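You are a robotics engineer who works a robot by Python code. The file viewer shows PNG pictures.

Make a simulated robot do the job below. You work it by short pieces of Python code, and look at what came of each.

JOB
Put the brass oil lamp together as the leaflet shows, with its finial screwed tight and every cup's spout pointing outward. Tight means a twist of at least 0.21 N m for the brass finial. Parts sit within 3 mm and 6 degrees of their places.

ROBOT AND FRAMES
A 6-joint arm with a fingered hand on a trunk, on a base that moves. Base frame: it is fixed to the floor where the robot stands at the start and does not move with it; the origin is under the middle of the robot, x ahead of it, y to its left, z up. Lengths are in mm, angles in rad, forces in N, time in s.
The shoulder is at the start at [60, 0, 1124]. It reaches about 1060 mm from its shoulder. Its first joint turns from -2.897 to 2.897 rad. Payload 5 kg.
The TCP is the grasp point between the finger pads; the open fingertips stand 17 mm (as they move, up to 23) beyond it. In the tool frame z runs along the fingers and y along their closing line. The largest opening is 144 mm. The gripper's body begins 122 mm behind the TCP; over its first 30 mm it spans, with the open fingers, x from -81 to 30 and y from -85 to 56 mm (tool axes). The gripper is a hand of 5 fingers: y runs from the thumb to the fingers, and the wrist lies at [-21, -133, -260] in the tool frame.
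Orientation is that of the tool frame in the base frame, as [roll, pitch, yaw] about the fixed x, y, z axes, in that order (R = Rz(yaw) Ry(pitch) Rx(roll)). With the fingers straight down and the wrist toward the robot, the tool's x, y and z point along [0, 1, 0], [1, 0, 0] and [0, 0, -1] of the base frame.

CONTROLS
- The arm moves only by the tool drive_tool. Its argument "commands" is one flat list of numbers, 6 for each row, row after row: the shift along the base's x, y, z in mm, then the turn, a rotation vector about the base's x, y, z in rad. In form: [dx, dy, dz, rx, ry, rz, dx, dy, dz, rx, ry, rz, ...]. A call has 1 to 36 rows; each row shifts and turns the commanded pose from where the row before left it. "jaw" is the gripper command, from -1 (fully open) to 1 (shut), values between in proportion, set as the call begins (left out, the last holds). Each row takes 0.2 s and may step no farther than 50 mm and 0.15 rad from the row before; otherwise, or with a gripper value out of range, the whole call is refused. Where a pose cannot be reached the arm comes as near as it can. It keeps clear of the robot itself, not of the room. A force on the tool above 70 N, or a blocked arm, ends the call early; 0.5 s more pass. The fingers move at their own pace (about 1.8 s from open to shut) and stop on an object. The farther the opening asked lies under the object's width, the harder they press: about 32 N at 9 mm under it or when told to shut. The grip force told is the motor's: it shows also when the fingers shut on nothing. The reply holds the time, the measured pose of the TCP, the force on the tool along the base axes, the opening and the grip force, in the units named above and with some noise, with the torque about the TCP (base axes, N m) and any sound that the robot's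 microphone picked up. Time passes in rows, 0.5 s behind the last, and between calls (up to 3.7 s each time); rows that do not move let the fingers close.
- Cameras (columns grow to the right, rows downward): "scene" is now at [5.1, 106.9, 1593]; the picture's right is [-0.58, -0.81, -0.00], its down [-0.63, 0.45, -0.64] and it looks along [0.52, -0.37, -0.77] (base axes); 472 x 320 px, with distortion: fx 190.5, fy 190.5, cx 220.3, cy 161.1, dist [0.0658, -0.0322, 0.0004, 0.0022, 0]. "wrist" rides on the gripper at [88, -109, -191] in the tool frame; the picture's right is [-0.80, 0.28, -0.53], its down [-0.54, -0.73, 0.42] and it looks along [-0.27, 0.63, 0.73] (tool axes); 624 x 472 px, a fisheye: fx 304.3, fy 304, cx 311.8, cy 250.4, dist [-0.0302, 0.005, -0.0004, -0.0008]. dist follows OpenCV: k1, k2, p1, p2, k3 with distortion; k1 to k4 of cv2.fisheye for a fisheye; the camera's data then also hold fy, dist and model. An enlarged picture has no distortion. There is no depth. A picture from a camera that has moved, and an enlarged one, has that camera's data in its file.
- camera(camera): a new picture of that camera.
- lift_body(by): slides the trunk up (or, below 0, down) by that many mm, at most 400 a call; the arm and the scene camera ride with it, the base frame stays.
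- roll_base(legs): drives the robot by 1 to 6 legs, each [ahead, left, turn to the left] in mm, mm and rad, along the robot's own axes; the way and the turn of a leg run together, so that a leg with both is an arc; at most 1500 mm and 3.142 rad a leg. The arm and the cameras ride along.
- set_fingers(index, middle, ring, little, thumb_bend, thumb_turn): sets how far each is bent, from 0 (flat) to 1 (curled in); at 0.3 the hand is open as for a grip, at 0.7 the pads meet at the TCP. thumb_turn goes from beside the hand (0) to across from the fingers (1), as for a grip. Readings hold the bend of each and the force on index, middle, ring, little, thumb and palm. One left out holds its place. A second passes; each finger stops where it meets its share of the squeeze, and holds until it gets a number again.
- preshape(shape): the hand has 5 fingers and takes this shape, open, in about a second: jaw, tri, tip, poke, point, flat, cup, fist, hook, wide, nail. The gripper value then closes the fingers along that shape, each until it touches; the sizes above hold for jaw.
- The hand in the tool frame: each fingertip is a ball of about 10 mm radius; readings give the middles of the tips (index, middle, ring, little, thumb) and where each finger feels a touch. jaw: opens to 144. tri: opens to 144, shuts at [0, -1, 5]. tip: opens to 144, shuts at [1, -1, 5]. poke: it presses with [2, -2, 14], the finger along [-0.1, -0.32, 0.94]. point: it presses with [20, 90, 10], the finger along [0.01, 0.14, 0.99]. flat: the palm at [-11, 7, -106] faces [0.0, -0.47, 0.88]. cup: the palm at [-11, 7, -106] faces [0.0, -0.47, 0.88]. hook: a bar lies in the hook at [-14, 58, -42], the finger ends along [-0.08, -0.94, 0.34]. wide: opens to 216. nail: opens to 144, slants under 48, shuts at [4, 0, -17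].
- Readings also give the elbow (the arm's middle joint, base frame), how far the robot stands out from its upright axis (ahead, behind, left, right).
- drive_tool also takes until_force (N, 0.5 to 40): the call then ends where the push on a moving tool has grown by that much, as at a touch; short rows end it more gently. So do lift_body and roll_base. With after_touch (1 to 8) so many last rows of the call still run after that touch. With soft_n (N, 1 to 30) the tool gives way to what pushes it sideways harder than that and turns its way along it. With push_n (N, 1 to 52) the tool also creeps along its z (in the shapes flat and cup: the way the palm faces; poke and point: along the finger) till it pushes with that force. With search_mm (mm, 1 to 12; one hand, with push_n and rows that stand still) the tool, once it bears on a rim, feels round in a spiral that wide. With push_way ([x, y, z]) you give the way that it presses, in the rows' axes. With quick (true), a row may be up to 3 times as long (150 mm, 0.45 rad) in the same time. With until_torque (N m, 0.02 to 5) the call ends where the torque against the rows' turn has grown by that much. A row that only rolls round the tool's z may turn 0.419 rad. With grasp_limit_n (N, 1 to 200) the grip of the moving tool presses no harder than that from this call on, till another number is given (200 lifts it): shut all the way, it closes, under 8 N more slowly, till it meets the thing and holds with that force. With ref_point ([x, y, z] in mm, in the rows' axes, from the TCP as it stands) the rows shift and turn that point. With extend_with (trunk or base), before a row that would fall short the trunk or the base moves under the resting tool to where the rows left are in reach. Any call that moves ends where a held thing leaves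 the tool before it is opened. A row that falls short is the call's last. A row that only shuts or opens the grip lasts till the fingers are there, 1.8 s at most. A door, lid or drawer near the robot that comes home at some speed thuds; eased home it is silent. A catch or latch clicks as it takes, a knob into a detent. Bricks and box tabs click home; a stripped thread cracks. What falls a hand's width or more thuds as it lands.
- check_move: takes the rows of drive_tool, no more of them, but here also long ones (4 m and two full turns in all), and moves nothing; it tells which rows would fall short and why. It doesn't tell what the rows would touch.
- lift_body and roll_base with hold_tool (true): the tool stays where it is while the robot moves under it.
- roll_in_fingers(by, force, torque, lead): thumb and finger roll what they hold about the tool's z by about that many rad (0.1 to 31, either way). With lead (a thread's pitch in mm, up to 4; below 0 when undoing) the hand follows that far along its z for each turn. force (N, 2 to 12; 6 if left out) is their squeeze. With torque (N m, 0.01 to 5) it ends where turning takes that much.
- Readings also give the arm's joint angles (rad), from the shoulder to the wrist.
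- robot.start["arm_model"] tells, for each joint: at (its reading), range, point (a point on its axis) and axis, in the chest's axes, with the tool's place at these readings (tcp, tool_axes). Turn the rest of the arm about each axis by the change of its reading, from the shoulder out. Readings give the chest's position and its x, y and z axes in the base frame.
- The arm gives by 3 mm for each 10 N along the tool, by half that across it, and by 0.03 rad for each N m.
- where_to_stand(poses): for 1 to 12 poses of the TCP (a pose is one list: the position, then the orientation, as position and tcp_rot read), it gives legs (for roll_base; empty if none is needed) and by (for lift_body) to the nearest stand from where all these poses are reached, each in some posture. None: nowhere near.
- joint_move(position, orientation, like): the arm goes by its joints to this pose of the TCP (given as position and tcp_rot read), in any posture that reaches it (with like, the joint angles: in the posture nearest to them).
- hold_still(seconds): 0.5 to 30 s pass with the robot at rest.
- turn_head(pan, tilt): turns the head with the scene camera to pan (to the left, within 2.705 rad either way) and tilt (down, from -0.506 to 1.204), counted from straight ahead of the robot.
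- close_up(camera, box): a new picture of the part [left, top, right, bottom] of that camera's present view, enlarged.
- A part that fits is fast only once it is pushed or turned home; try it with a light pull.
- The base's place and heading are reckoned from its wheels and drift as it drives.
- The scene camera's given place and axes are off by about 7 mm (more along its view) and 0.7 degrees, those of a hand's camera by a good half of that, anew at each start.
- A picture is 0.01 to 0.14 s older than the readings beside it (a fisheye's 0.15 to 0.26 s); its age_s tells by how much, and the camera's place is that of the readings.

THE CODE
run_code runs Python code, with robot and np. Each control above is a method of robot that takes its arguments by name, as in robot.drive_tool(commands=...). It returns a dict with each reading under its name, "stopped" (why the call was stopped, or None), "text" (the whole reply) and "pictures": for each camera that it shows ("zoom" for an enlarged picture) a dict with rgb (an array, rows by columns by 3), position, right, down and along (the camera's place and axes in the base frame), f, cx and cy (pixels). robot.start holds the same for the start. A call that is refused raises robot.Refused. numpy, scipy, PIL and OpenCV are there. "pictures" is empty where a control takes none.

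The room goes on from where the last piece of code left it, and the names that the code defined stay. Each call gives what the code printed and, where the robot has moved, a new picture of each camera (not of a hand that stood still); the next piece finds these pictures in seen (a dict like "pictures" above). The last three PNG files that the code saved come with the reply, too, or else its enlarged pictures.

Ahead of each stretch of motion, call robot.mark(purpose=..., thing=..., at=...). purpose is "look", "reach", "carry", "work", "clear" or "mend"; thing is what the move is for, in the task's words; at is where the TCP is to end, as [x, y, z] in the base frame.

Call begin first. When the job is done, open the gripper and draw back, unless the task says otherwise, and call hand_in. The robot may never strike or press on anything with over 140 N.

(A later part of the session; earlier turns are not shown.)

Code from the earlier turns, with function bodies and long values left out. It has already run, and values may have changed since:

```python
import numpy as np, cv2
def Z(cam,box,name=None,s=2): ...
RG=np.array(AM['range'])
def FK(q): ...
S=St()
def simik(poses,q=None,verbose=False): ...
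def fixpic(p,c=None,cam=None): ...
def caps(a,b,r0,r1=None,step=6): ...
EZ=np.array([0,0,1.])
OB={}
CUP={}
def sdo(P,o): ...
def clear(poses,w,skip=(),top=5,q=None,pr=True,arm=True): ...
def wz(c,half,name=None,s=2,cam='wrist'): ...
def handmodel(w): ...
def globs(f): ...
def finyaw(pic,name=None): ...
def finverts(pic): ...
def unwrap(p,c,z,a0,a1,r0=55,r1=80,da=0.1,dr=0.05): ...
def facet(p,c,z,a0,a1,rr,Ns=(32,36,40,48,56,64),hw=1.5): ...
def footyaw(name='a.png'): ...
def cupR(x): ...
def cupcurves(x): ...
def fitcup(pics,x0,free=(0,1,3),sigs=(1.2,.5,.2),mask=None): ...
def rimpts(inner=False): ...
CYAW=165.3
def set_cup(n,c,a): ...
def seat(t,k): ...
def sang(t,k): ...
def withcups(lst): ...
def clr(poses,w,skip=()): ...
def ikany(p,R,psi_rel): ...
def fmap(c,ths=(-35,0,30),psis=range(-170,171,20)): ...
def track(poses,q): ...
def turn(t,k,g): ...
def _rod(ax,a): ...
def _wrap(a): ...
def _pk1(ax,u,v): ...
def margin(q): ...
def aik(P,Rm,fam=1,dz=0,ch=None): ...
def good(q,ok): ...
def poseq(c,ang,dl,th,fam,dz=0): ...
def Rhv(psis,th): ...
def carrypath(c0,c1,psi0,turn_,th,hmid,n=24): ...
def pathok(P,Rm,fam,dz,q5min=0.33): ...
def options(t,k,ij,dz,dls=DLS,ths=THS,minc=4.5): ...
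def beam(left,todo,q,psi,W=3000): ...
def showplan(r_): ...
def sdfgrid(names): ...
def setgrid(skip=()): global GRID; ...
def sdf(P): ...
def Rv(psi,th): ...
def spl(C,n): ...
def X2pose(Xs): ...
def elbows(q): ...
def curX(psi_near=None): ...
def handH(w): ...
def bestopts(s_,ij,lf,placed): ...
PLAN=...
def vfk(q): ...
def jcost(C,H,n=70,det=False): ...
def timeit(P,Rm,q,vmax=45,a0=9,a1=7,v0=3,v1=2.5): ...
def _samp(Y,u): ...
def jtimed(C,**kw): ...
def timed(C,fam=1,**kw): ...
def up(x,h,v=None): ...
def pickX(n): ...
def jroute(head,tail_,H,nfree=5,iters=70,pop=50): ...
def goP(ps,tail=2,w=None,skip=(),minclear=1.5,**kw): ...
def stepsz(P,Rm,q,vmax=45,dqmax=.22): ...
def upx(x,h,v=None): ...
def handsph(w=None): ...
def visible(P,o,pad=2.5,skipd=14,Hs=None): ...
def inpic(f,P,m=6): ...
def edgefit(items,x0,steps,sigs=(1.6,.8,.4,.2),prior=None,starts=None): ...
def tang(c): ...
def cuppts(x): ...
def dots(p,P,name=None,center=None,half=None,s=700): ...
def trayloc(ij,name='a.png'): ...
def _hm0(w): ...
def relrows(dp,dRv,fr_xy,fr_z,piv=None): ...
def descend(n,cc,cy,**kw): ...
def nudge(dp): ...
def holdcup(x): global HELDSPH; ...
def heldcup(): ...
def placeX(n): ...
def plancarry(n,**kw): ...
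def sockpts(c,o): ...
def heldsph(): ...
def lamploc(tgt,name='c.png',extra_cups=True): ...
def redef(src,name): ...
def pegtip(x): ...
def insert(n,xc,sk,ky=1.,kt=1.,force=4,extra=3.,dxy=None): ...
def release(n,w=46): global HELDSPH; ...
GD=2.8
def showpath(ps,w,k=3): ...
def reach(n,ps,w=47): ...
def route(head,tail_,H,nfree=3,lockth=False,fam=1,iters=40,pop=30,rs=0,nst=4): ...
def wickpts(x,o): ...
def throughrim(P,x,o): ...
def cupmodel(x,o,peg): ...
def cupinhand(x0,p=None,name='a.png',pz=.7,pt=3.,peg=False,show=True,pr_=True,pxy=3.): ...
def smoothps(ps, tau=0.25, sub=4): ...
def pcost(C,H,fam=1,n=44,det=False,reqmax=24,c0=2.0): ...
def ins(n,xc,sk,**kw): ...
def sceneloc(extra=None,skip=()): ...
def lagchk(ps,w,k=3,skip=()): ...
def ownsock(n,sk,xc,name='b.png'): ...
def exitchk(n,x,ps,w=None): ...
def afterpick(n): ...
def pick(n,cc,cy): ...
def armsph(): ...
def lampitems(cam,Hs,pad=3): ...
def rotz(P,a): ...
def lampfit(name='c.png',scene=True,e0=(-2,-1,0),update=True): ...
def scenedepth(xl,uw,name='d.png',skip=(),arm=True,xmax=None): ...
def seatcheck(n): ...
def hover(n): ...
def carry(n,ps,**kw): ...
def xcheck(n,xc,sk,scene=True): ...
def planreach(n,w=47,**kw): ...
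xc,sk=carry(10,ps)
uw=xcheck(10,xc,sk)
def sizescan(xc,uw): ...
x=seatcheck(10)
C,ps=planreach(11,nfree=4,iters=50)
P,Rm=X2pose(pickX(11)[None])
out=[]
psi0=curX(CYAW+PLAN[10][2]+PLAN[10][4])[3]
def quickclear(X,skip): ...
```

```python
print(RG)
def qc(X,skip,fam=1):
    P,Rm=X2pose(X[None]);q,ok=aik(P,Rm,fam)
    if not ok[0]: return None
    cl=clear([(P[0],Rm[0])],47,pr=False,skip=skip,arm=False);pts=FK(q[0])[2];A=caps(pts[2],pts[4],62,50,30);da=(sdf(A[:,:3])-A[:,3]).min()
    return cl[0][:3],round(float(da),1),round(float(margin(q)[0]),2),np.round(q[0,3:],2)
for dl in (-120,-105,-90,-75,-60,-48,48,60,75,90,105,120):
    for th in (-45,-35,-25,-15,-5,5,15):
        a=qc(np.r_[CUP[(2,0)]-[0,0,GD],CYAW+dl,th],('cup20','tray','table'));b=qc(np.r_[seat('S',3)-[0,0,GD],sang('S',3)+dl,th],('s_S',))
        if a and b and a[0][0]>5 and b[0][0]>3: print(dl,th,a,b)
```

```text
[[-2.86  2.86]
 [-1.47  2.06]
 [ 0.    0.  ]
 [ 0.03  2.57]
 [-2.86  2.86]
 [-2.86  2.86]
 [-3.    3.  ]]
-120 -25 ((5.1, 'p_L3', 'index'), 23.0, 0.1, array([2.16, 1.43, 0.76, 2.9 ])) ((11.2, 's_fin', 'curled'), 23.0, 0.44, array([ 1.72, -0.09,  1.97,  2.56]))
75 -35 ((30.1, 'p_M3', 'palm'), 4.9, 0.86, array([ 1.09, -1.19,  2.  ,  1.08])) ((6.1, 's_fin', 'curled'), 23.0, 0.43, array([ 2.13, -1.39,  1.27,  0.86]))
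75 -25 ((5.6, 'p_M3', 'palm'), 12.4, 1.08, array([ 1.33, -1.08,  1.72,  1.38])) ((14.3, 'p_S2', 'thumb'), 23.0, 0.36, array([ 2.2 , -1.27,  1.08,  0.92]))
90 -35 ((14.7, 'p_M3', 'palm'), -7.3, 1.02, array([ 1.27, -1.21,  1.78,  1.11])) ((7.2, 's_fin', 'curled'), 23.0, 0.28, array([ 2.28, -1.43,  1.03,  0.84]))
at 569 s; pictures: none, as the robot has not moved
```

```python
for dl in (-120,-105,-90,-75,-60,-48,48,55,62,68,75):
    for th in (-45,-35,-25,-15,-5,5,15):
        a=qc(np.r_[CUP[(2,0)]-[0,0,GD],CYAW+dl,th],('cup20','tray','table'));b=qc(np.r_[seat('S',3)-[0,0,GD],sang('S',3)+dl,th],('s_S',))
        f_=lambda a:'--' if a is None else '%5.1f %s/%s arm %.0f m %.2f q5 %.2f'%(*a[0],a[1],a[2],a[3][2])
        print(dl,th,f_(a),'|',f_(b))
```

```text
-120 -45 -15.0 p_L3/palm arm 23 m 0.21 q5 1.01 |  17.8 s_cap/itip arm 23 m 0.72 q5 1.98
-120 -35  -7.7 p_L3/palm arm 23 m 0.30 q5 0.84 |  17.6 s_cap/itip arm 23 m 0.63 q5 1.96
-120 -25   5.1 p_L3/index arm 23 m 0.10 q5 0.76 |  11.2 s_fin/curled arm 23 m 0.44 q5 1.97
-120 -15  13.9 s_M/index arm 23 m 0.04 q5 0.81 |  -4.0 s_fin/curled arm 23 m 0.29 q5 2.01
-120 -5  14.3 s_M/index arm 23 m 0.35 q5 0.94 |  -9.9 s_fin/curled arm 23 m 0.16 q5 2.09
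-120 5  25.4 s_M/index arm 23 m 0.56 q5 1.12 | -13.9 s_fin/curled arm 23 m 0.07 q5 2.20
-120 15  38.1 p_M3/palm arm 23 m 0.69 q5 1.33 | -20.7 s_fin/curled arm 23 m 0.02 q5 2.34
-105 -45 -18.0 s_L/index arm 23 m 0.34 q5 1.06 |  24.5 p_S2/itip arm 23 m 0.65 q5 2.21
-105 -35 -18.7 p_L3/index arm 23 m 0.42 q5 0.95 |  24.4 p_S2/itip arm 23 m 0.69 q5 2.17
-105 -25 -10.1 p_L3/index arm 23 m 0.07 q5 0.92 |  17.1 s_fin/curled arm 23 m 0.69 q5 2.15
-105 -15   5.5 p_L3/index arm 23 m -0.01 q5 0.99 |   1.9 s_fin/curled arm 23 m 0.53 q5 2.17
-105 -5  17.8 s_M/index arm 23 m 0.24 q5 1.12 | -12.2 s_fin/curled arm 23 m 0.40 q5 2.21
-105 5  20.2 s_M/index arm 23 m 0.42 q5 1.31 | -12.9 s_fin/curled arm 23 m 0.30 q5 2.28
-105 15  30.9 p_M3/index arm 23 m 0.54 q5 1.52 | -19.8 s_fin/curled arm 23 m 0.23 q5 2.38
-90 -45 -17.8 p_L3/curled arm 23 m 0.50 q5 1.17 |  30.0 p_S0/ttip arm 23 m 0.40 q5 2.46
-90 -35 -18.7 p_L3/index arm 23 m 0.44 q5 1.10 |  31.1 p_S0/ttip arm 23 m 0.49 q5 2.38
-90 -25 -17.1 p_L3/index arm 23 m 0.11 q5 1.11 |  20.4 s_fin/curled arm 23 m 0.54 q5 2.32
-90 -15  -6.3 p_L3/index arm 23 m -0.11 q5 1.18 |   5.4 s_fin/curled arm 23 m 0.57 q5 2.29
-90 -5  10.1 p_L3/index arm 23 m 0.11 q5 1.31 | -10.1 s_fin/curled arm 23 m 0.58 q5 2.29
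-90 5  19.7 s_M/index arm 23 m 0.27 q5 1.49 | -13.1 s_fin/curled arm 23 m 0.51 q5 2.31
-90 15  22.7 s_M/index arm 23 m 0.37 q5 1.71 | -16.8 s_fin/curled arm 23 m 0.40 q5 2.36
-75 -45 -15.4 p_L3/curled arm 23 m 0.68 q5 1.33 |  22.5 p_S0/ttip arm 23 m 0.12 q5 2.75
-75 -35 -13.5 p_L3/curled arm 23 m 0.47 q5 1.29 |  23.3 p_S0/ttip arm 23 m 0.29 q5 2.57
-75 -25 -17.1 p_L3/index arm 23 m 0.20 q5 1.30 |  20.4 s_fin/curled arm 23 m 0.41 q5 2.45
-75 -15 -13.9 p_L3/index arm 23 m -0.04 q5 1.37 |   6.2 s_fin/curled arm 23 m 0.50 q5 2.37
-75 -5  -0.6 p_L3/index arm 23 m -0.05 q5 1.49 |  -6.5 s_fin/curled arm 23 m 0.55 q5 2.31
-75 5  13.8 p_L3/index arm 23 m 0.09 q5 1.66 | -12.3 s_fin/curled arm 23 m 0.59 q5 2.28
-75 15  17.7 s_M/index arm 23 m 0.17 q5 1.87 | -13.1 s_fin/curled arm 23 m 0.53 q5 2.27
-60 -45  -2.0 p_L3/curled arm 23 m 0.79 q5 1.54 | --
-60 -35  -7.7 p_L3/curled arm 23 m 0.55 q5 1.50 |  17.5 s_cap/ttip arm 23 m 0.12 q5 2.74
-60 -25 -12.3 p_L3/index arm 23 m 0.32 q5 1.50 |  17.4 p_S0/ttip arm 23 m 0.33 q5 2.53
-60 -15 -11.6 p_L3/index arm 23 m 0.12 q5 1.55 |  10.4 s_fin/curled arm 23 m 0.48 q5 2.38
-60 -5  -7.3 p_L3/index arm 23 m -0.05 q5 1.65 |   3.0 s_fin/curled arm 23 m 0.59 q5 2.27
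-60 5   2.4 p_L3/index arm 23 m -0.11 q5 1.80 |   1.8 s_fin/curled arm 23 m 0.67 q5 2.19
-60 15  13.3 p_L3/index arm 23 m -0.04 q5 2.00 |  -1.5 s_fin/curled arm 23 m 0.62 q5 2.15
-48 -45   5.9 p_L3/curled arm 23 m 0.87 q5 1.72 | --
-48 -35   1.3 p_L3/curled arm 23 m 0.66 q5 1.67 |  10.9 s_cap/ttip arm 23 m 0.05 q5 2.81
-48 -25  -0.1 p_L3/index arm 23 m 0.45 q5 1.66 |  10.8 s_cap/ttip arm 23 m 0.33 q5 2.53
-48 -15  -5.0 p_L3/index arm 23 m 0.27 q5 1.69 |  10.3 s_cap/ttip arm 23 m 0.52 q5 2.34
-48 -5  -7.7 p_L3/index arm 23 m 0.11 q5 1.77 |   9.3 s_cap/ttip arm 23 m 0.66 q5 2.20
-48 5  -4.6 p_L3/index arm 23 m -0.01 q5 1.89 |   7.1 s_cap/ttip arm 23 m 0.76 q5 2.10
-48 15   3.3 p_L3/index arm 23 m -0.08 q5 2.06 |   2.7 s_cap/thumb arm 23 m 0.67 q5 2.02
48 -45 -- | -13.7 s_fin/thumb arm 23 m 0.83 q5 1.86
48 -35  34.8 p_L3/curled arm 23 m 0.49 q5 2.37 | -10.9 s_fin/thumb arm 23 m 0.72 q5 1.68
48 -25  19.0 p_L3/curled arm 23 m 0.83 q5 2.03 |  -7.1 s_fin/thumb arm 23 m 0.60 q5 1.49
48 -15   2.7 p_M3/palm arm 23 m 1.08 q5 1.78 |   1.5 s_cap/thumb arm 23 m 0.48 q5 1.29
48 -5 -11.6 p_M3/palm arm 13 m 1.00 q5 1.58 |   5.9 s_cap/thumb arm 23 m 0.36 q5 1.09
48 5 -29.8 p_S0/wrist arm -17 m 0.73 q5 1.43 |   9.3 s_cap/ttip arm 23 m 0.24 q5 0.87
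48 15 -49.9 p_S0/wrist arm -33 m 0.44 q5 1.31 |  10.7 s_cap/ttip arm 23 m 0.12 q5 0.65
55 -45  19.6 leaflet/cam arm 20 m -0.15 q5 3.01 |  -7.1 s_fin/thumb arm 23 m 0.74 q5 1.75
55 -35  36.7 p_L3/curled arm 23 m 0.58 q5 2.28 |  -6.3 s_fin/thumb arm 23 m 0.64 q5 1.57
55 -25  21.2 p_L3/curled arm 23 m 0.90 q5 1.96 |  -1.5 s_fin/thumb arm 23 m 0.54 q5 1.39
55 -15  -1.5 p_M3/palm arm 23 m 1.11 q5 1.71 |   6.5 s_cap/thumb arm 23 m 0.43 q5 1.19
55 -5 -10.5 p_M3/palm arm 4 m 1.02 q5 1.51 |  11.0 s_cap/thumb arm 23 m 0.32 q5 0.98
55 5 -39.0 p_S0/wrist arm -24 m 0.74 q5 1.34 |  14.0 s_cap/ttip arm 23 m 0.21 q5 0.76
55 15 -49.9 p_S0/wrist arm -41 m 0.44 q5 1.23 |  15.0 p_S2/ttip arm 23 m 0.11 q5 0.51
62 -45  18.8 leaflet/cam arm 6 m 0.17 q5 2.69 |  -1.6 s_cap/thumb arm 23 m 0.66 q5 1.65
62 -35  37.4 p_L3/curled arm 21 m 0.67 q5 2.19 |  -1.2 s_fin/thumb arm 23 m 0.57 q5 1.47
62 -25  17.1 p_M3/palm arm 23 m 0.98 q5 1.88 |   4.6 s_fin/thumb arm 23 m 0.48 q5 1.28
62 -15  -4.4 p_M3/palm arm 18 m 1.14 q5 1.63 |  11.8 s_cap/thumb arm 23 m 0.38 q5 1.08
62 -5 -16.3 p_S0/wrist arm -9 m 0.97 q5 1.43 |  15.4 p_S2/ttip arm 23 m 0.28 q5 0.87
62 5 -43.8 p_S0/wrist arm -25 m 0.75 q5 1.26 |  16.6 p_S2/ttip arm 23 m 0.19 q5 0.64
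62 15 -41.5 p_S0/wrist arm -46 m 0.43 q5 1.14 |  17.5 p_S2/ttip arm 23 m 0.10 q5 0.39
68 -45  20.7 leaflet/cam arm -4 m 0.34 q5 2.52 |  -2.7 s_fin/curled arm 23 m 0.58 q5 1.56
68 -35  37.0 p_M3/palm arm 14 m 0.76 q5 2.10 |   3.8 s_fin/thumb arm 23 m 0.50 q5 1.38
68 -25  11.8 p_M3/palm arm 18 m 1.04 q5 1.81 |   9.8 s_fin/thumb arm 23 m 0.42 q5 1.19
68 -15  -5.2 p_M3/palm arm 8 m 1.10 q5 1.56 |  15.6 p_S2/ttip arm 23 m 0.34 q5 0.99
68 -5 -25.9 p_S0/wrist arm -18 m 0.92 q5 1.36 |  17.5 p_S2/ttip arm 23 m 0.25 q5 0.77
68 5 -44.8 p_S0/wrist arm -37 m 0.75 q5 1.18 |  19.1 p_S2/ttip arm 23 m 0.17 q5 0.54
68 15 -47.0 s_cap/wrist arm -51 m 0.42 q5 1.06 |  20.3 p_S2/ttip arm 23 m 0.10 q5 0.31
75 -45  26.0 leaflet/cam arm -12 m 0.50 q5 2.36 |  -5.4 s_fin/curled arm 23 m 0.50 q5 1.45
75 -35  30.1 p_M3/palm arm 5 m 0.86 q5 2.00 |   6.1 s_fin/curled arm 23 m 0.43 q5 1.27
75 -25   5.6 p_M3/palm arm 12 m 1.08 q5 1.72 |  14.3 p_S2/thumb arm 23 m 0.36 q5 1.08
75 -15  -6.5 p_M3/palm arm -1 m 1.04 q5 1.48 |  18.0 p_S2/thumb arm 23 m 0.29 q5 0.88
75 -5 -34.1 p_S0/wrist arm -22 m 0.86 q5 1.27 |  20.8 p_S2/ttip arm 23 m 0.23 q5 0.66
75 5 -43.6 p_S0/wrist arm -47 m 0.70 q5 1.10 |  22.6 p_S2/ttip arm 23 m 0.16 q5 0.44
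75 15 -57.0 s_cap/wrist arm -50 m 0.40 q5 0.98 |  24.0 p_S2/ttip arm 23 m 0.11 q5 0.28
at 569 s; pictures: none, as the robot has not moved
```

```python
for dl,th in ((75,-30),(70,-28),(72,-28),(70,-30)):
    X=np.r_[CUP[(2,0)]-[0,0,GD],CYAW+dl,th];P,Rm=X2pose(X[None]);q,ok=aik(P,Rm,1);pts=FK(q[0])[2];A=caps(pts[2],pts[4],62,50,30);d=sdf(A[:,:3])-A[:,3];i=d.argmin()
    print(dl,th,'elbow',pts[2].round(),'mid',pts[3].round(),'wrist',pts[4].round(),'nearest',A[i].round(),'from wrist',np.linalg.norm(A[i,:3]-pts[4]).round(),d[i].round(1),clear([(P[0],Rm[0])],47,pr=False,skip=('cup20','tray','table'))[:4])
    print('    place',qc(np.r_[seat('S',3)-[0,0,GD],sang('S',3)+dl,th],('s_S',)))
pts=FK(np.array(S.q))[2];A=caps(pts[2],pts[4],62,50,30);p=Z('scene',[140,20,340,170]);f=fixpic(p);o=f['position'];PP=[]
hm=handmodel(45);print({k:len(v) for k,v in hm.items()});Wm=np.c_[S.p+hm['wrist'][:,:3]@S.R.T,hm['wrist'][:,3]];print(hm['wrist'])
for a in np.vstack([A[::2],A[-1:],Wm]):
    u=(a[:3]-o)/np.linalg.norm(a[:3]-o);e1=np.cross(u,EZ);e1/=np.linalg.norm(e1);e2=np.cross(u,e1);t=np.linspace(0,6.28,40)[:,None];PP.append(a[:3]+a[3]*(np.cos(t)*e1+np.sin(t)*e2))
dots(p,np.vstack(PP),'d.png');None
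```

```text
75 -30 elbow [ 460. -276. 1264.] mid [ 581. -312. 1209.] wrist [ 785. -374. 1029.] nearest [ 635. -329. 1138.   56.] from wrist 190.0 10.1 [(10.0, 's_fin', 'arm', 0), (15.0, 'p_S0', 'arm', 0), (17.7, 'p_M3', 'palm', 0), (29.4, 'p_L3', 'curled', 0)]
    place ((12.1, 's_fin', 'curled'), 23.0, 0.4, array([ 2.17, -1.33,  1.18,  0.89]))
70 -28 elbow [ 458. -281. 1265.] mid [ 579. -319. 1211.] wrist [ 783. -384. 1033.] nearest [ 633. -336. 1140.   56.] from wrist 190.0 16.2 [(16.2, 's_fin', 'arm', 0), (17.5, 'p_M3', 'palm', 0), (21.2, 'p_S0', 'arm', 0), (26.6, 'p_L3', 'curled', 0)]
    place ((9.4, 's_fin', 'thumb'), 23.0, 0.43, array([ 2.14, -1.3 ,  1.22,  0.92]))
72 -28 elbow [ 458. -278. 1268.] mid [ 578. -315. 1213.] wrist [ 781. -378. 1033.] nearest [ 632. -332. 1142.   56.] from wrist 190.0 13.7 [(13.7, 's_fin', 'arm', 0), (15.6, 'p_M3', 'palm', 0), (18.9, 'p_S0', 'arm', 0), (26.5, 'p_L3', 'curled', 0)]
    place ((11.1, 's_fin', 'thumb'), 23.0, 0.41, array([ 2.16, -1.31,  1.19,  0.92]))
70 -30 elbow [ 462. -283. 1255.] mid [ 583. -322. 1204.] wrist [ 790. -389. 1029.] nearest [ 613. -332. 1151.   56.] from wrist 222.0 16.1 [(16.1, 's_fin', 'arm', 0), (21.4, 'p_S0', 'arm', 0), (22.4, 'p_M3', 'palm', 0), (29.5, 'p_L3', 'curled', 0)]
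    place ((8.1, 's_fin', 'thumb'), 23.0, 0.44, array([ 2.12, -1.32,  1.26,  0.91]))
{'itip': 6, 'ttip': 7, 'index': 18, 'thumb': 20, 'curled': 64, 'palm': 55, 'wrist': 6, 'cam': 14}
[[ -21.   -84.  -196.    45. ]
 [ -21.   -93.6 -208.8   45.6]
 [ -21.  -103.2 -221.6   46.2]
 [ -21.  -112.8 -234.4   46.8]
 [ -21.  -122.4 -247.2   47.4]
 [ -21.  -132.  -260.    48. ]]
at 569 s; pictures: d.png
```

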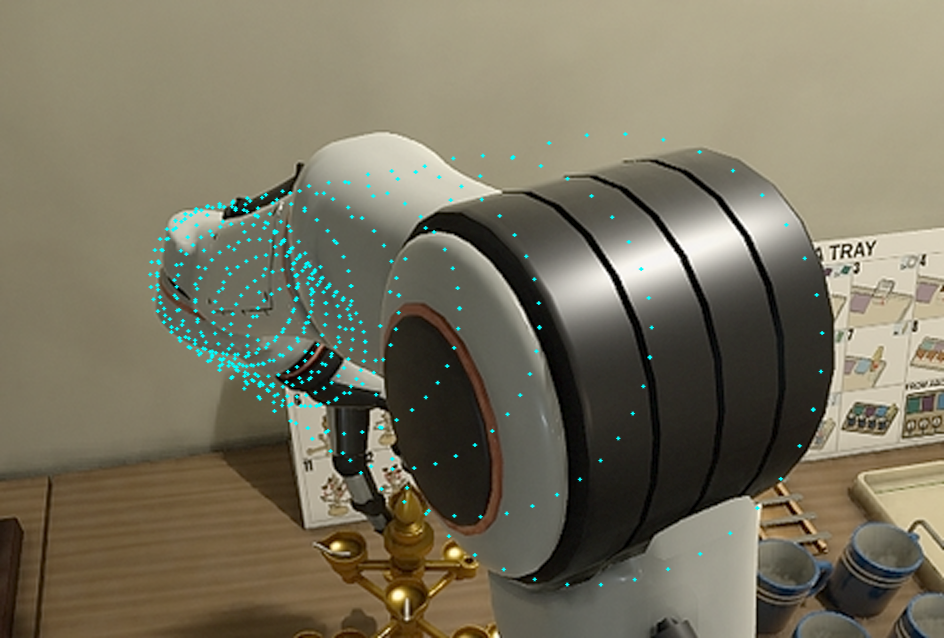

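```python
def armclear(ps):
    Q,_,_=simik(ps);out=[]
    for q in Q:
        pts=FK(q)[2];A=np.vstack([caps(pts[2],pts[3],62,60,15),caps(pts[3],pts[4],60,50,15)]);out.append(round(float(min((np.min([sdo(A[:,:3],o) for o in OB[n]],0)-A[:,3]).min() for n in OB if n[:2] in('s_','p_')))))
    return out
for dl,th in ((72,-29),(73,-30),(72,-30)):
    X=np.r_[CUP[(2,0)]-[0,0,GD],CYAW+dl,th];P,Rm=X2pose(X[None]);print(dl,th,armclear([(P[0],Rm[0])]),clear([(P[0],Rm[0])],47,pr=False,skip=('cup20','tray','table'),arm=False)[:3])
    P,Rm=X2pose(np.r_[seat('S',3)-[0,0,GD],sang('S',3)+dl,th][None]);print('   place',clear([(P[0],Rm[0])],45,pr=False,skip=('s_S',),arm=False)[:4])
PLAN[11]=(('S',3),(2,0),73,-30,78)
C,ps=planreach(11,nfree=4,iters=50); showpath(ps,45,1);lagchk(ps,45);exitchk(10,x,ps);print(armclear(ps))
```

```text
72 -29 [26] [(18.2, 'p_M3', 'palm', 0), (28.0, 'p_L3', 'curled', 0), (42.6, 's_L', 'curled', 0)]
   place [(10.2, 's_fin', 'thumb', 0), (12.4, 'p_S2', 'thumb', 0), (13.2, 's_cap', 'thumb', 0), (25.4, 'rod', 'thumb', 0)]
73 -30 [25] [(19.6, 'p_M3', 'palm', 0), (29.4, 'p_L3', 'curled', 0), (44.0, 's_L', 'curled', 0)]
   place [(10.4, 's_fin', 'thumb', 0), (12.3, 'p_S2', 'thumb', 0), (13.6, 's_cap', 'thumb', 0), (25.7, 'rod', 'thumb', 0)]
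72 -30 [26] [(20.6, 'p_M3', 'palm', 0), (29.4, 'p_L3', 'curled', 0), (44.0, 's_L', 'curled', 0)]
   place [(9.6, 's_fin', 'thumb', 0), (12.1, 'p_S2', 'thumb', 0), (12.8, 's_cap', 'thumb', 0), (24.8, 'rod', 'thumb', 0)]
[np.float64(14.4), np.float64(14.8), np.float64(14.8), np.float64(14.9)] 13.6 {'L': 12.0, 'pen': 0.0, 'sm': 1.6, 'viol': 0.3, 'marg': 0.81, 'q5': (1.52, 1.97), 'zmax': 1057, 'arm': 21}
15
clear [(7.6, 's_cap', 'ttip', 0), (10.9, 'p_S0', 'ttip', 0), (15.0, 'cup20', 'ttip', 12), (16.4, 's_fin', 'ttip', 0)]
[ 656. -313. 1022.] -79 (-1.0, 'p_S0', 'ttip', 0)
[ 656. -313. 1029.] -79 (1.3, 'p_S0', 'ttip', 0)
[ 656. -318. 1043.] -80 (7.8, 's_cap', 'ttip', 0)
[ 658. -335. 1052.] -83 (16.4, 'p_S0', 'ttip', 0)
[ 660. -365. 1056.] -87 (21.2, 'p_S0', 'ttip', 0)
[ 661. -387. 1052.] -91 (24.9, 'p_S0', 'ttip', 0)
[ 663. -406. 1033.] -95 (34.4, 'p_S0', 'ttip', 0)
[ 666. -427. 1002.] -101 (40.5, 'p_M3', 'ttip', 0)
[ 665. -442.  968.] -107 (24.9, 'p_M3', 'ttip', 0)
[ 655. -447.  930.] -113 (25.6, 'p_M3', 'ttip', 0)
[ 641. -445.  891.] -116 (28.7, 'p_M3', 'thumb', 0)
[ 629. -442.  860.] -119 (32.7, 'p_M3', 'thumb', 0)
[ 621. -440.  837.] -121 (35.3, 'p_M3', 'curled', 0)
[ 619. -439.  822.] -121 (20.7, 'cup20', 'ttip', 0)
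[ 618. -439.  815.] -121 (14.5, 'cup20', 'ttip', 0)
lag [(13.5, 'p_S0', 'ttip', 0), (15.8, 'cup20', 'ttip', 13), (17.2, 'p_M3', 'ttip', 5), (19.3, 's_cap', 'ttip', 0)]
cmd [2.1, 3.9, 11.1, 15.7, 20.5, 21.3, 30.3]
lag [2.3, 4.2, 8.3, 12.9, 15.4, 13.2, 25.7]
[176, 182, 192, 195, 196, 191, 177, 156, 134, 109, 83, 65, 51, 43, 39]
at 569 s; pictures: none, as the robot has not moved
```

```python
cc,cy=reach(11,ps);print(cc,cy)
p=wz([620,-340,960],170,'d.png',cam='scene')
```

```text
t 572.7 rows 17 smin 0.26 err [-0.26 -0.58 -1.07] [ 0.88 -0.32 -0.27] F [0.05, 0.1, -0.49] w 44.9 ff 0.0 0.0 q [ 0.05  1.02  0.    1.21 -1.12  1.91  1.2 ] stop: None []
offset [-2.82 -1.41 -0.66] n 145 score 1.81 own [ -0.01   0.02 165.32]
[ 615.6  -440.4   793.34] 165.31997217658537
at 573 s; pictures: scene, wrist, a.png, d.png
```

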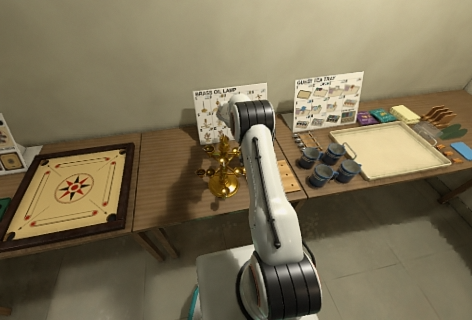

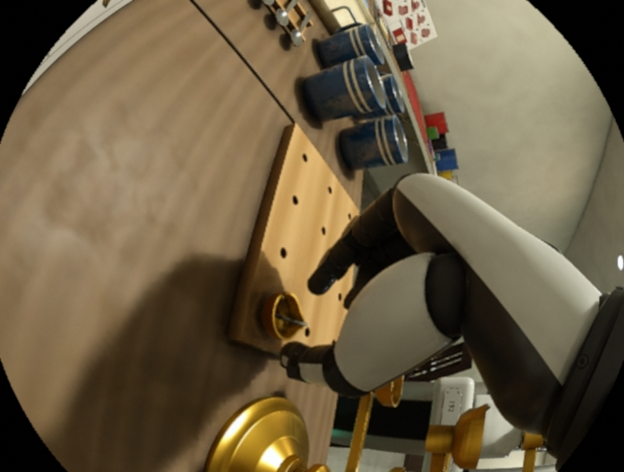

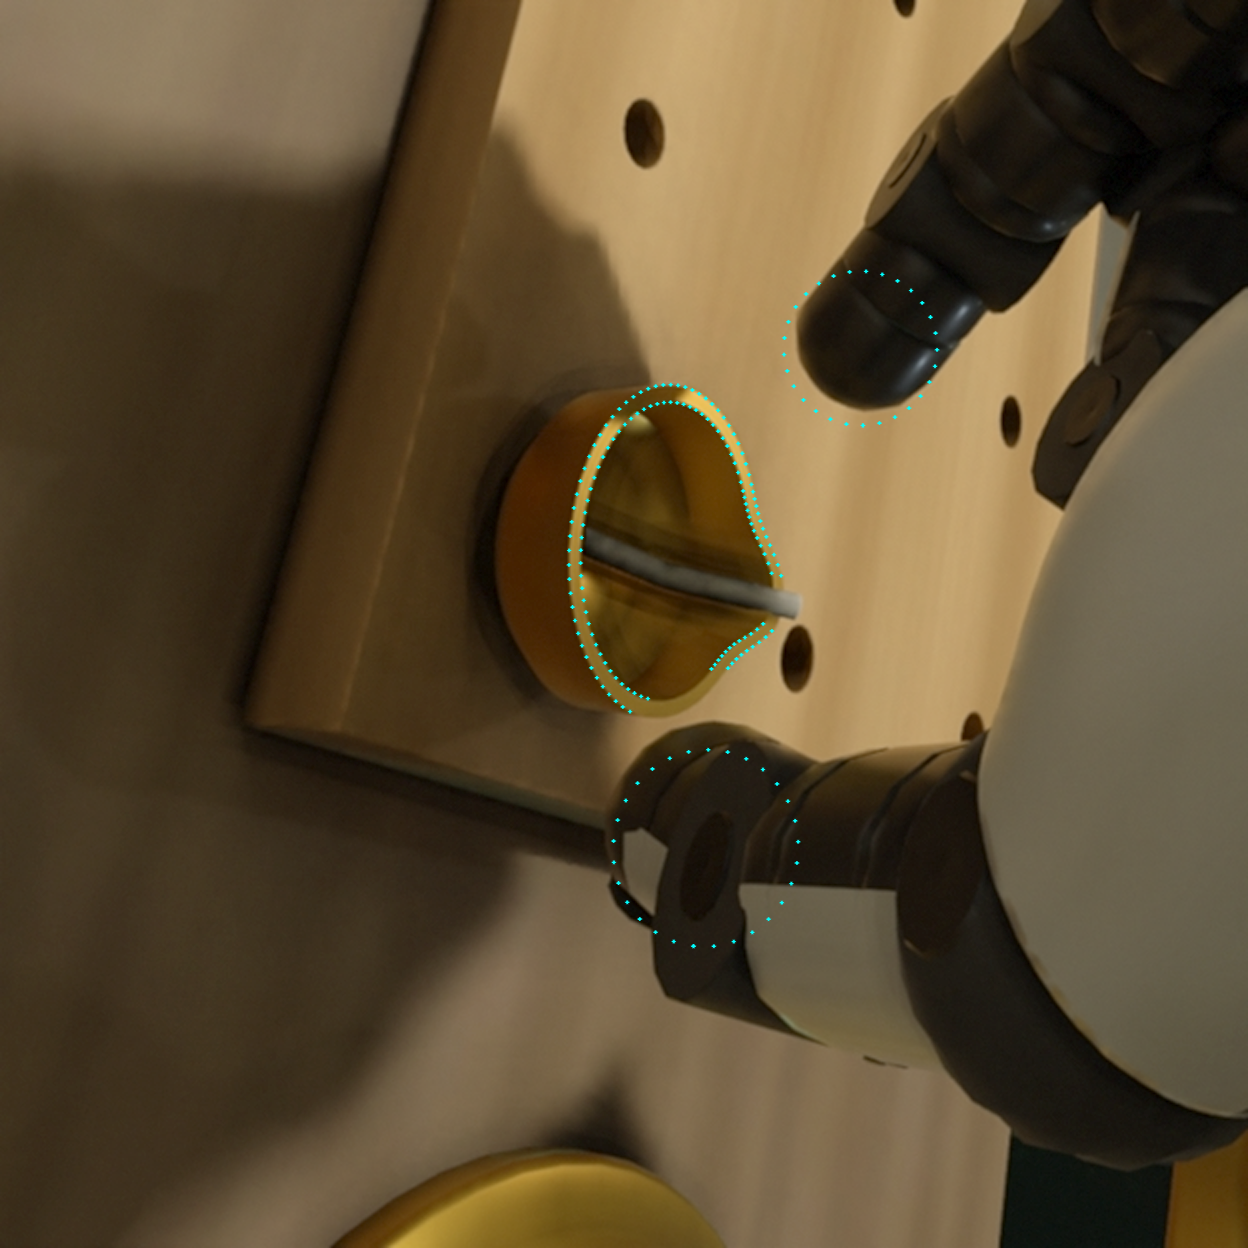

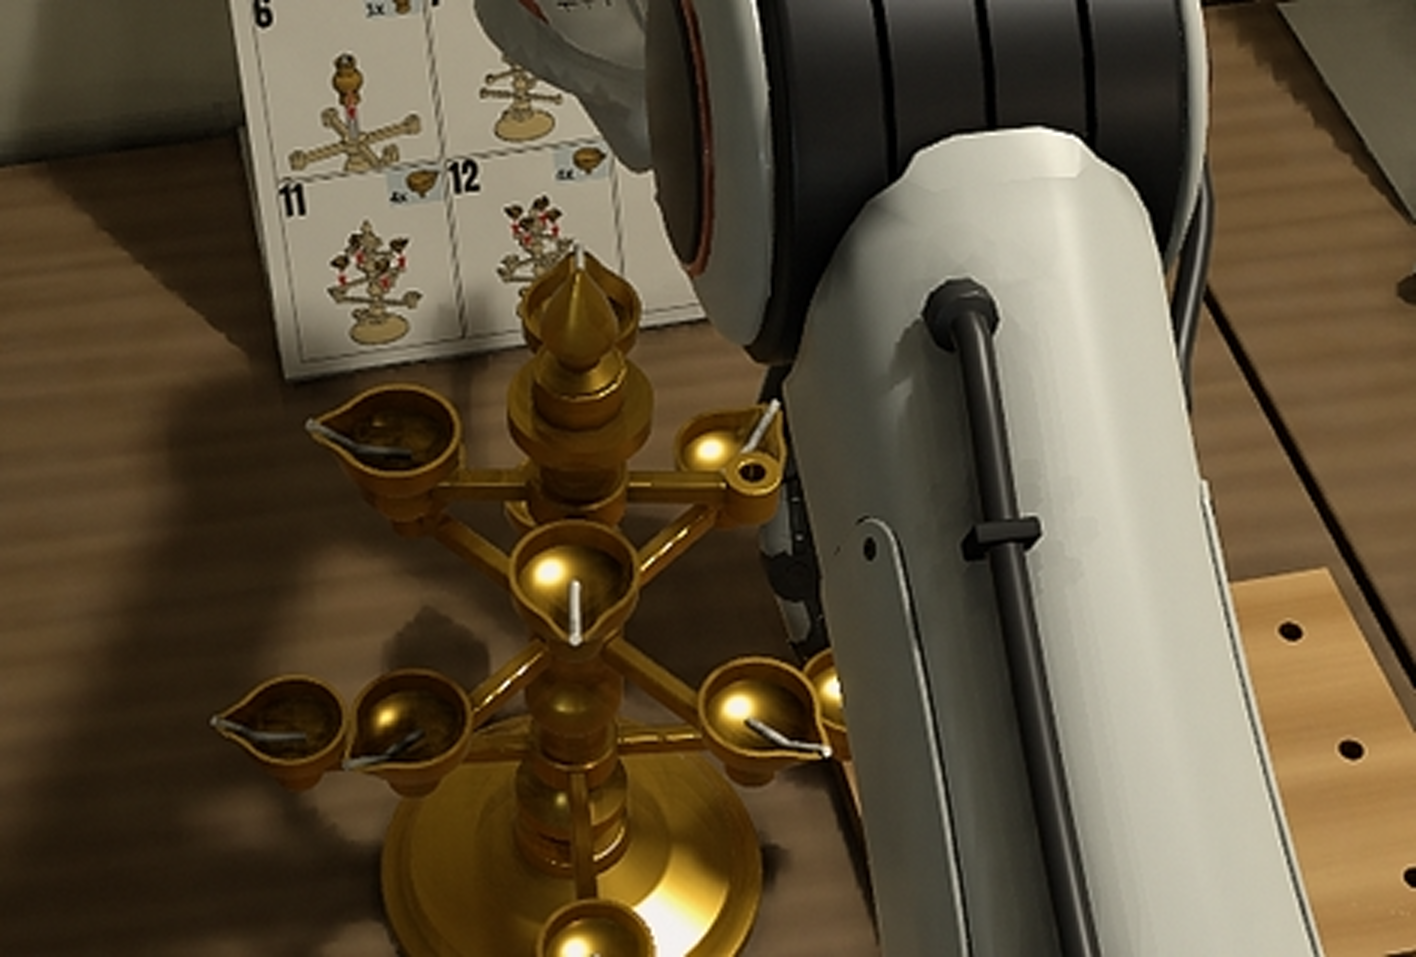

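```python
xc=pick(11,cc+[0,0,.3],cy)
C,ps=plancarry(11,nfree=4,iters=50); showpath(ps,38,1);lagchk(ps,38,skip=('tray',));print(armclear(ps))
```

```text
dp [ -2.6   -0.89 -23.28] dR [-0.88  0.32  0.29]
t 574.4 rows 8 smin 0.26 err [ 1.02  0.1  -0.33] [ 0.16  0.21 -0.17] F [-0.07, 0.25, -0.49] w 44.9 ff 0.1 0.1 q [ 0.04  1.06  0.    1.2  -1.13  1.89  1.23] stop: None []
offset [-2.96 -2.29 -0.45] n 133 score 2.09 own [  0.02   0.02 165.31]
left over [-1.3  -1.31 -0.49] [0.1, 0.0, 0.1, 0.1, 0.1, 0.0]
{'position': [617.9, -439.5, 796.5], 'tcp_rot': [3.118, 0.524, -0.557], 'wrist_force': [-0.3, 0.1, -0.2], 'ft_torque': [0.01, 0.01, -0.01], 'width': 35.0, 'grip_force': 8.5, 'stopped': None}
  tips [-0.2, 28.4, 5.8] [-0.3, -29.8, 5.5] ff [7.3, 0.0, 0.1, 0.0, 7.5, 0.0]
[[1.6, 19.3, 4.8], None, None, None, [0.1, -21.5, 3.6]] [0.02, -0.16, -0.14]
offset [-2.97 -1.6  -0.96] n 112 score 1.95 own [  0.07   0.1  166.79]
cup [ 616.7  -440.4   793.73  167.35   -0.45    0.01] score 2.04 n 143
in hand [-0.55  1.13  2.62] y diff 1.83 cup-pinch [ 0.   -0.45 -0.29]
[np.float64(18.5), np.float64(18.5), np.float64(18.6), np.float64(18.8)] 18.0 {'L': 14.7, 'pen': 1.4, 'sm': 1.7, 'viol': 0.0, 'marg': 0.44, 'q5': (1.25, 1.91), 'zmax': 1067, 'arm': 8}
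18
clear [(9.4, 's_S', 'held', 14), (13.1, 's_cap', 'held', 14), (18.6, 's_fin', 'thumb', 14), (23.9, 'p_M3', 'thumb', 3)]
[ 616. -440.  791.] -121 (-10.2, 'tray', 'held', 0)
[ 616. -440.  797.] -121 (-8.8, 'tray', 'held', 0)
[ 616. -440.  810.] -121 (3.7, 'tray', 'held', 0)
[ 617. -443.  829.] -119 (23.2, 'tray', 'held', 0)
[ 618. -452.  855.] -115 (31.6, 'p_M3', 'thumb', 0)
[ 618. -462.  884.] -109 (24.3, 'p_M3', 'thumb', 0)
[ 618. -468.  915.] -102 (23.9, 'p_M3', 'thumb', 0)
[ 614. -462.  944.] -95 (26.7, 'p_M3', 'thumb', 0)
[ 607. -445.  975.] -87 (41.6, 'p_M3', 'ttip', 0)
[ 601. -425. 1005.] -79 (34.8, 's_S', 'thumb', 0)
[ 596. -405. 1033.] -71 (30.4, 's_fin', 'thumb', 0)
[ 591. -385. 1056.] -63 (22.5, 's_fin', 'thumb', 0)
[ 587. -368. 1066.] -57 (22.7, 's_fin', 'thumb', 0)
[ 585. -355. 1067.] -51 (22.8, 's_fin', 'thumb', 0)
[ 584. -344. 1065.] -47 (22.8, 's_fin', 'thumb', 0)
[ 583. -337. 1059.] -44 (21.9, 's_cap', 'held', 0)
[ 583. -335. 1049.] -43 (14.7, 's_cap', 'held', 0)
[ 583. -334. 1044.] -43 (9.4, 's_S', 'held', 0)
lag [(10.0, 's_S', 'held', 16), (13.4, 's_cap', 'held', 16), (16.8, 's_fin', 'thumb', 9), (18.0, 'p_M3', 'thumb', 3)]
[25, 28, 36, 46, 59, 74, 87, 96, 105, 116, 137, 161, 177, 185, 189, 189, 183, 178]
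at 576 s; pictures: scene, wrist, a.png
```

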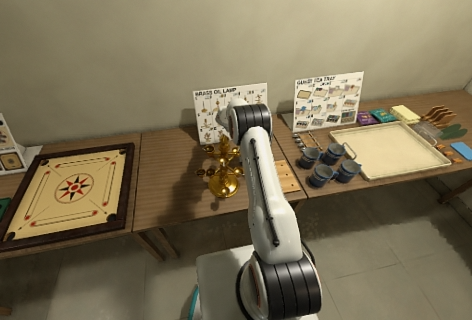

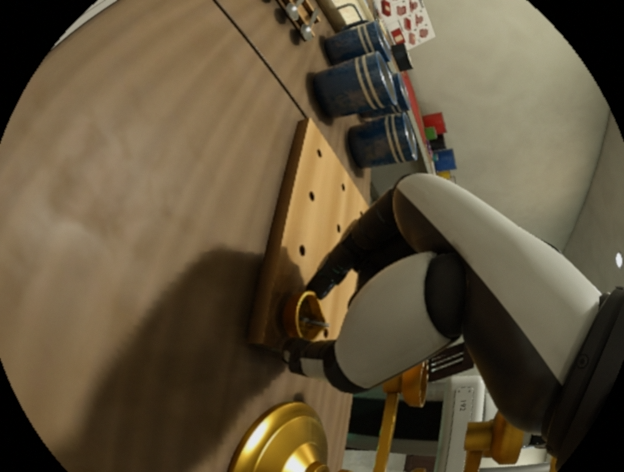

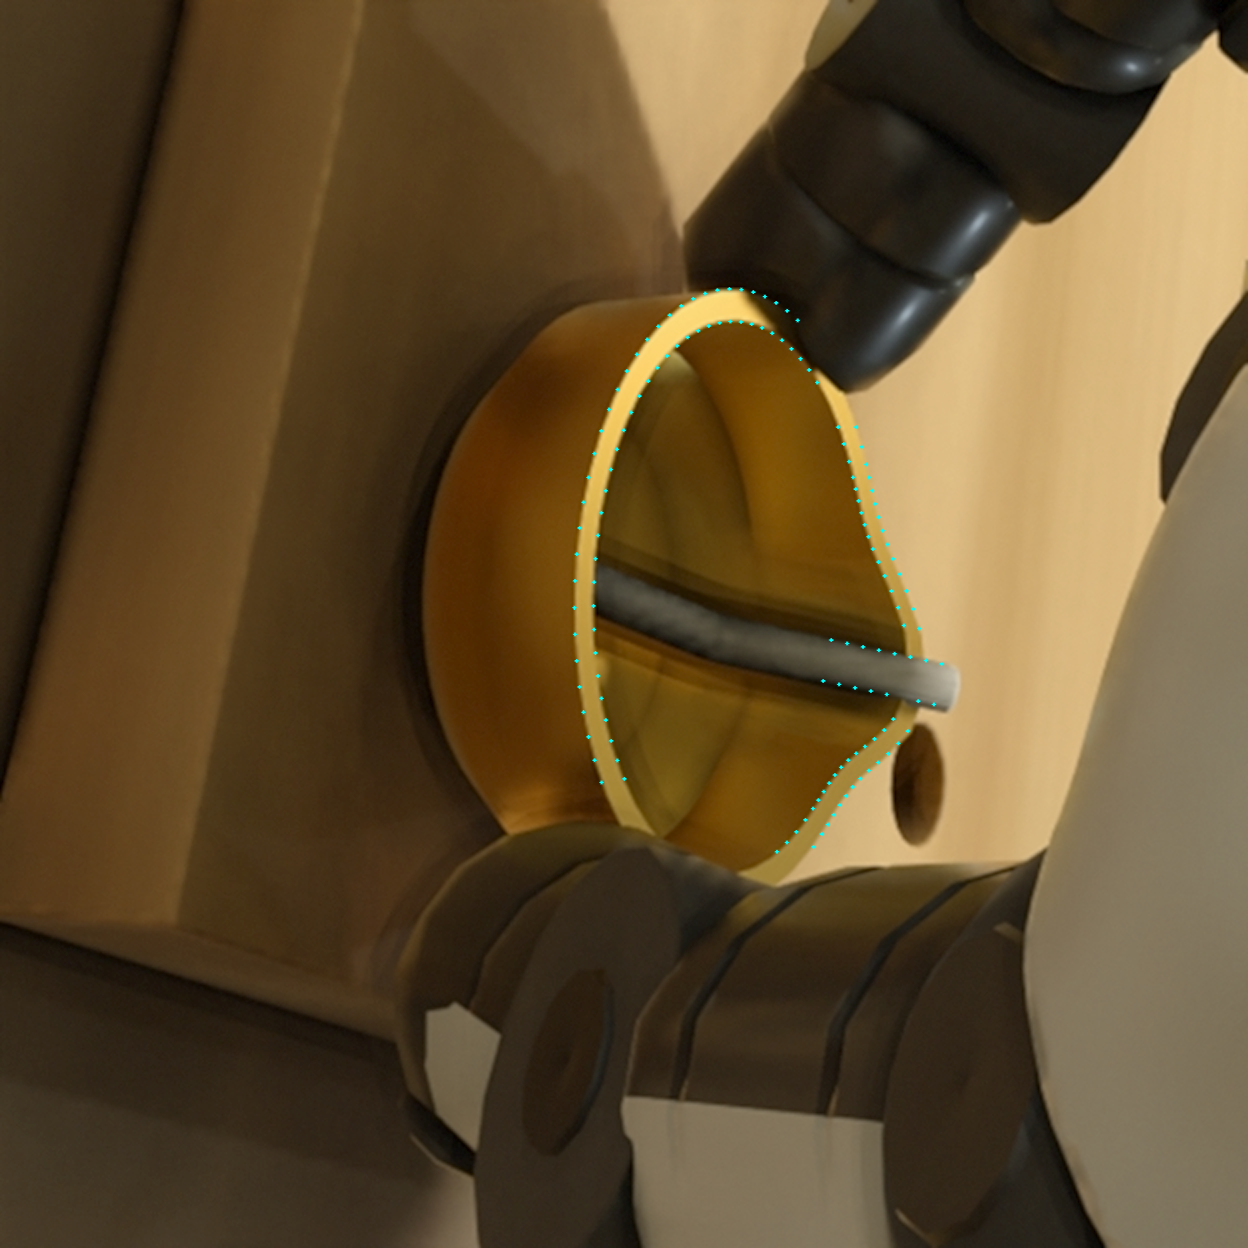

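```python
xc,sk=carry(11,ps);uw=xcheck(11,xc,sk);sizescan(xc,uw)
```

```text
t 580.2 rows 20 smin 0.26 err [ 0.3   2.15 -0.11] [-0.3  -0.04 -0.27] F [-0.04, 0.12, -0.45] w 36.7 ff 7.9 7.8 q [-0.32  0.04  0.    2.12 -1.32  1.26  0.83] stop: None []
wrist ['L0', 'L1', 'L2', 'M0', 'M1', 'S0', 'S1', 'S2'] scene ['L1', 'L2', 'L3', 'M1', 'M2', 'S1', 'S2'] e [ 0.01 -0.68  2.  ] headings [-0.23 -0.79 -0.67] scene off [ 0.69 -0.38]
cup [ 584.81 -331.95 1046.45 -116.83    0.09   -1.05] score 1.74 n 121
own [-0.64  0.5  -0.47] n 18 score 1.12
moved in hand [ 0.9   0.44  0.34 -2.05  0.25 -0.56] socket - peg [-2.84 -2.72 -8.42]
uw [-0.17 -0.85 -0.5 ] finger lambda 0.1
scene offset [ 0.25 -0.11  0.22] L1(0.5,-0.3|1.79) L2(-0.4,0.2|1.41) L3(0.5,-0.0|2.10) M1(-0.2,-0.9|1.66) M2(0.1,0.2|1.86) S1(-0.3,-1.5|1.99) S2(-0.7,-1.0|1.50)
cup hidden 0
-4 [-0.4   0.02 -1.19  0.56  0.67] 1.725 socket-peg [ -3.54  -6.35 -10.41]
-3 [-0.24  0.02 -0.62  0.48  0.61] 1.724 socket-peg [-3.25 -5.49 -9.91]
-2 [-0.17  0.02 -0.5   0.33  0.64] 1.726 socket-peg [-3.   -4.57 -9.41]
-1 [-0.09  0.01 -0.34  0.19  0.58] 1.729 socket-peg [-2.78 -3.66 -8.91]
0 [-0.02 -0.   -0.3   0.02  0.52] 1.732 socket-peg [-2.58 -2.73 -8.42]
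1 [ 0.06 -0.01 -0.2  -0.09  0.49] 1.734 socket-peg [-2.35 -1.82 -7.93]
2 [ 0.11 -0.01 -0.02 -0.23  0.61] 1.735 socket-peg [-2.06 -0.91 -7.43]
at 580 s; pictures: scene, wrist, c.png, a.png, b.png
```

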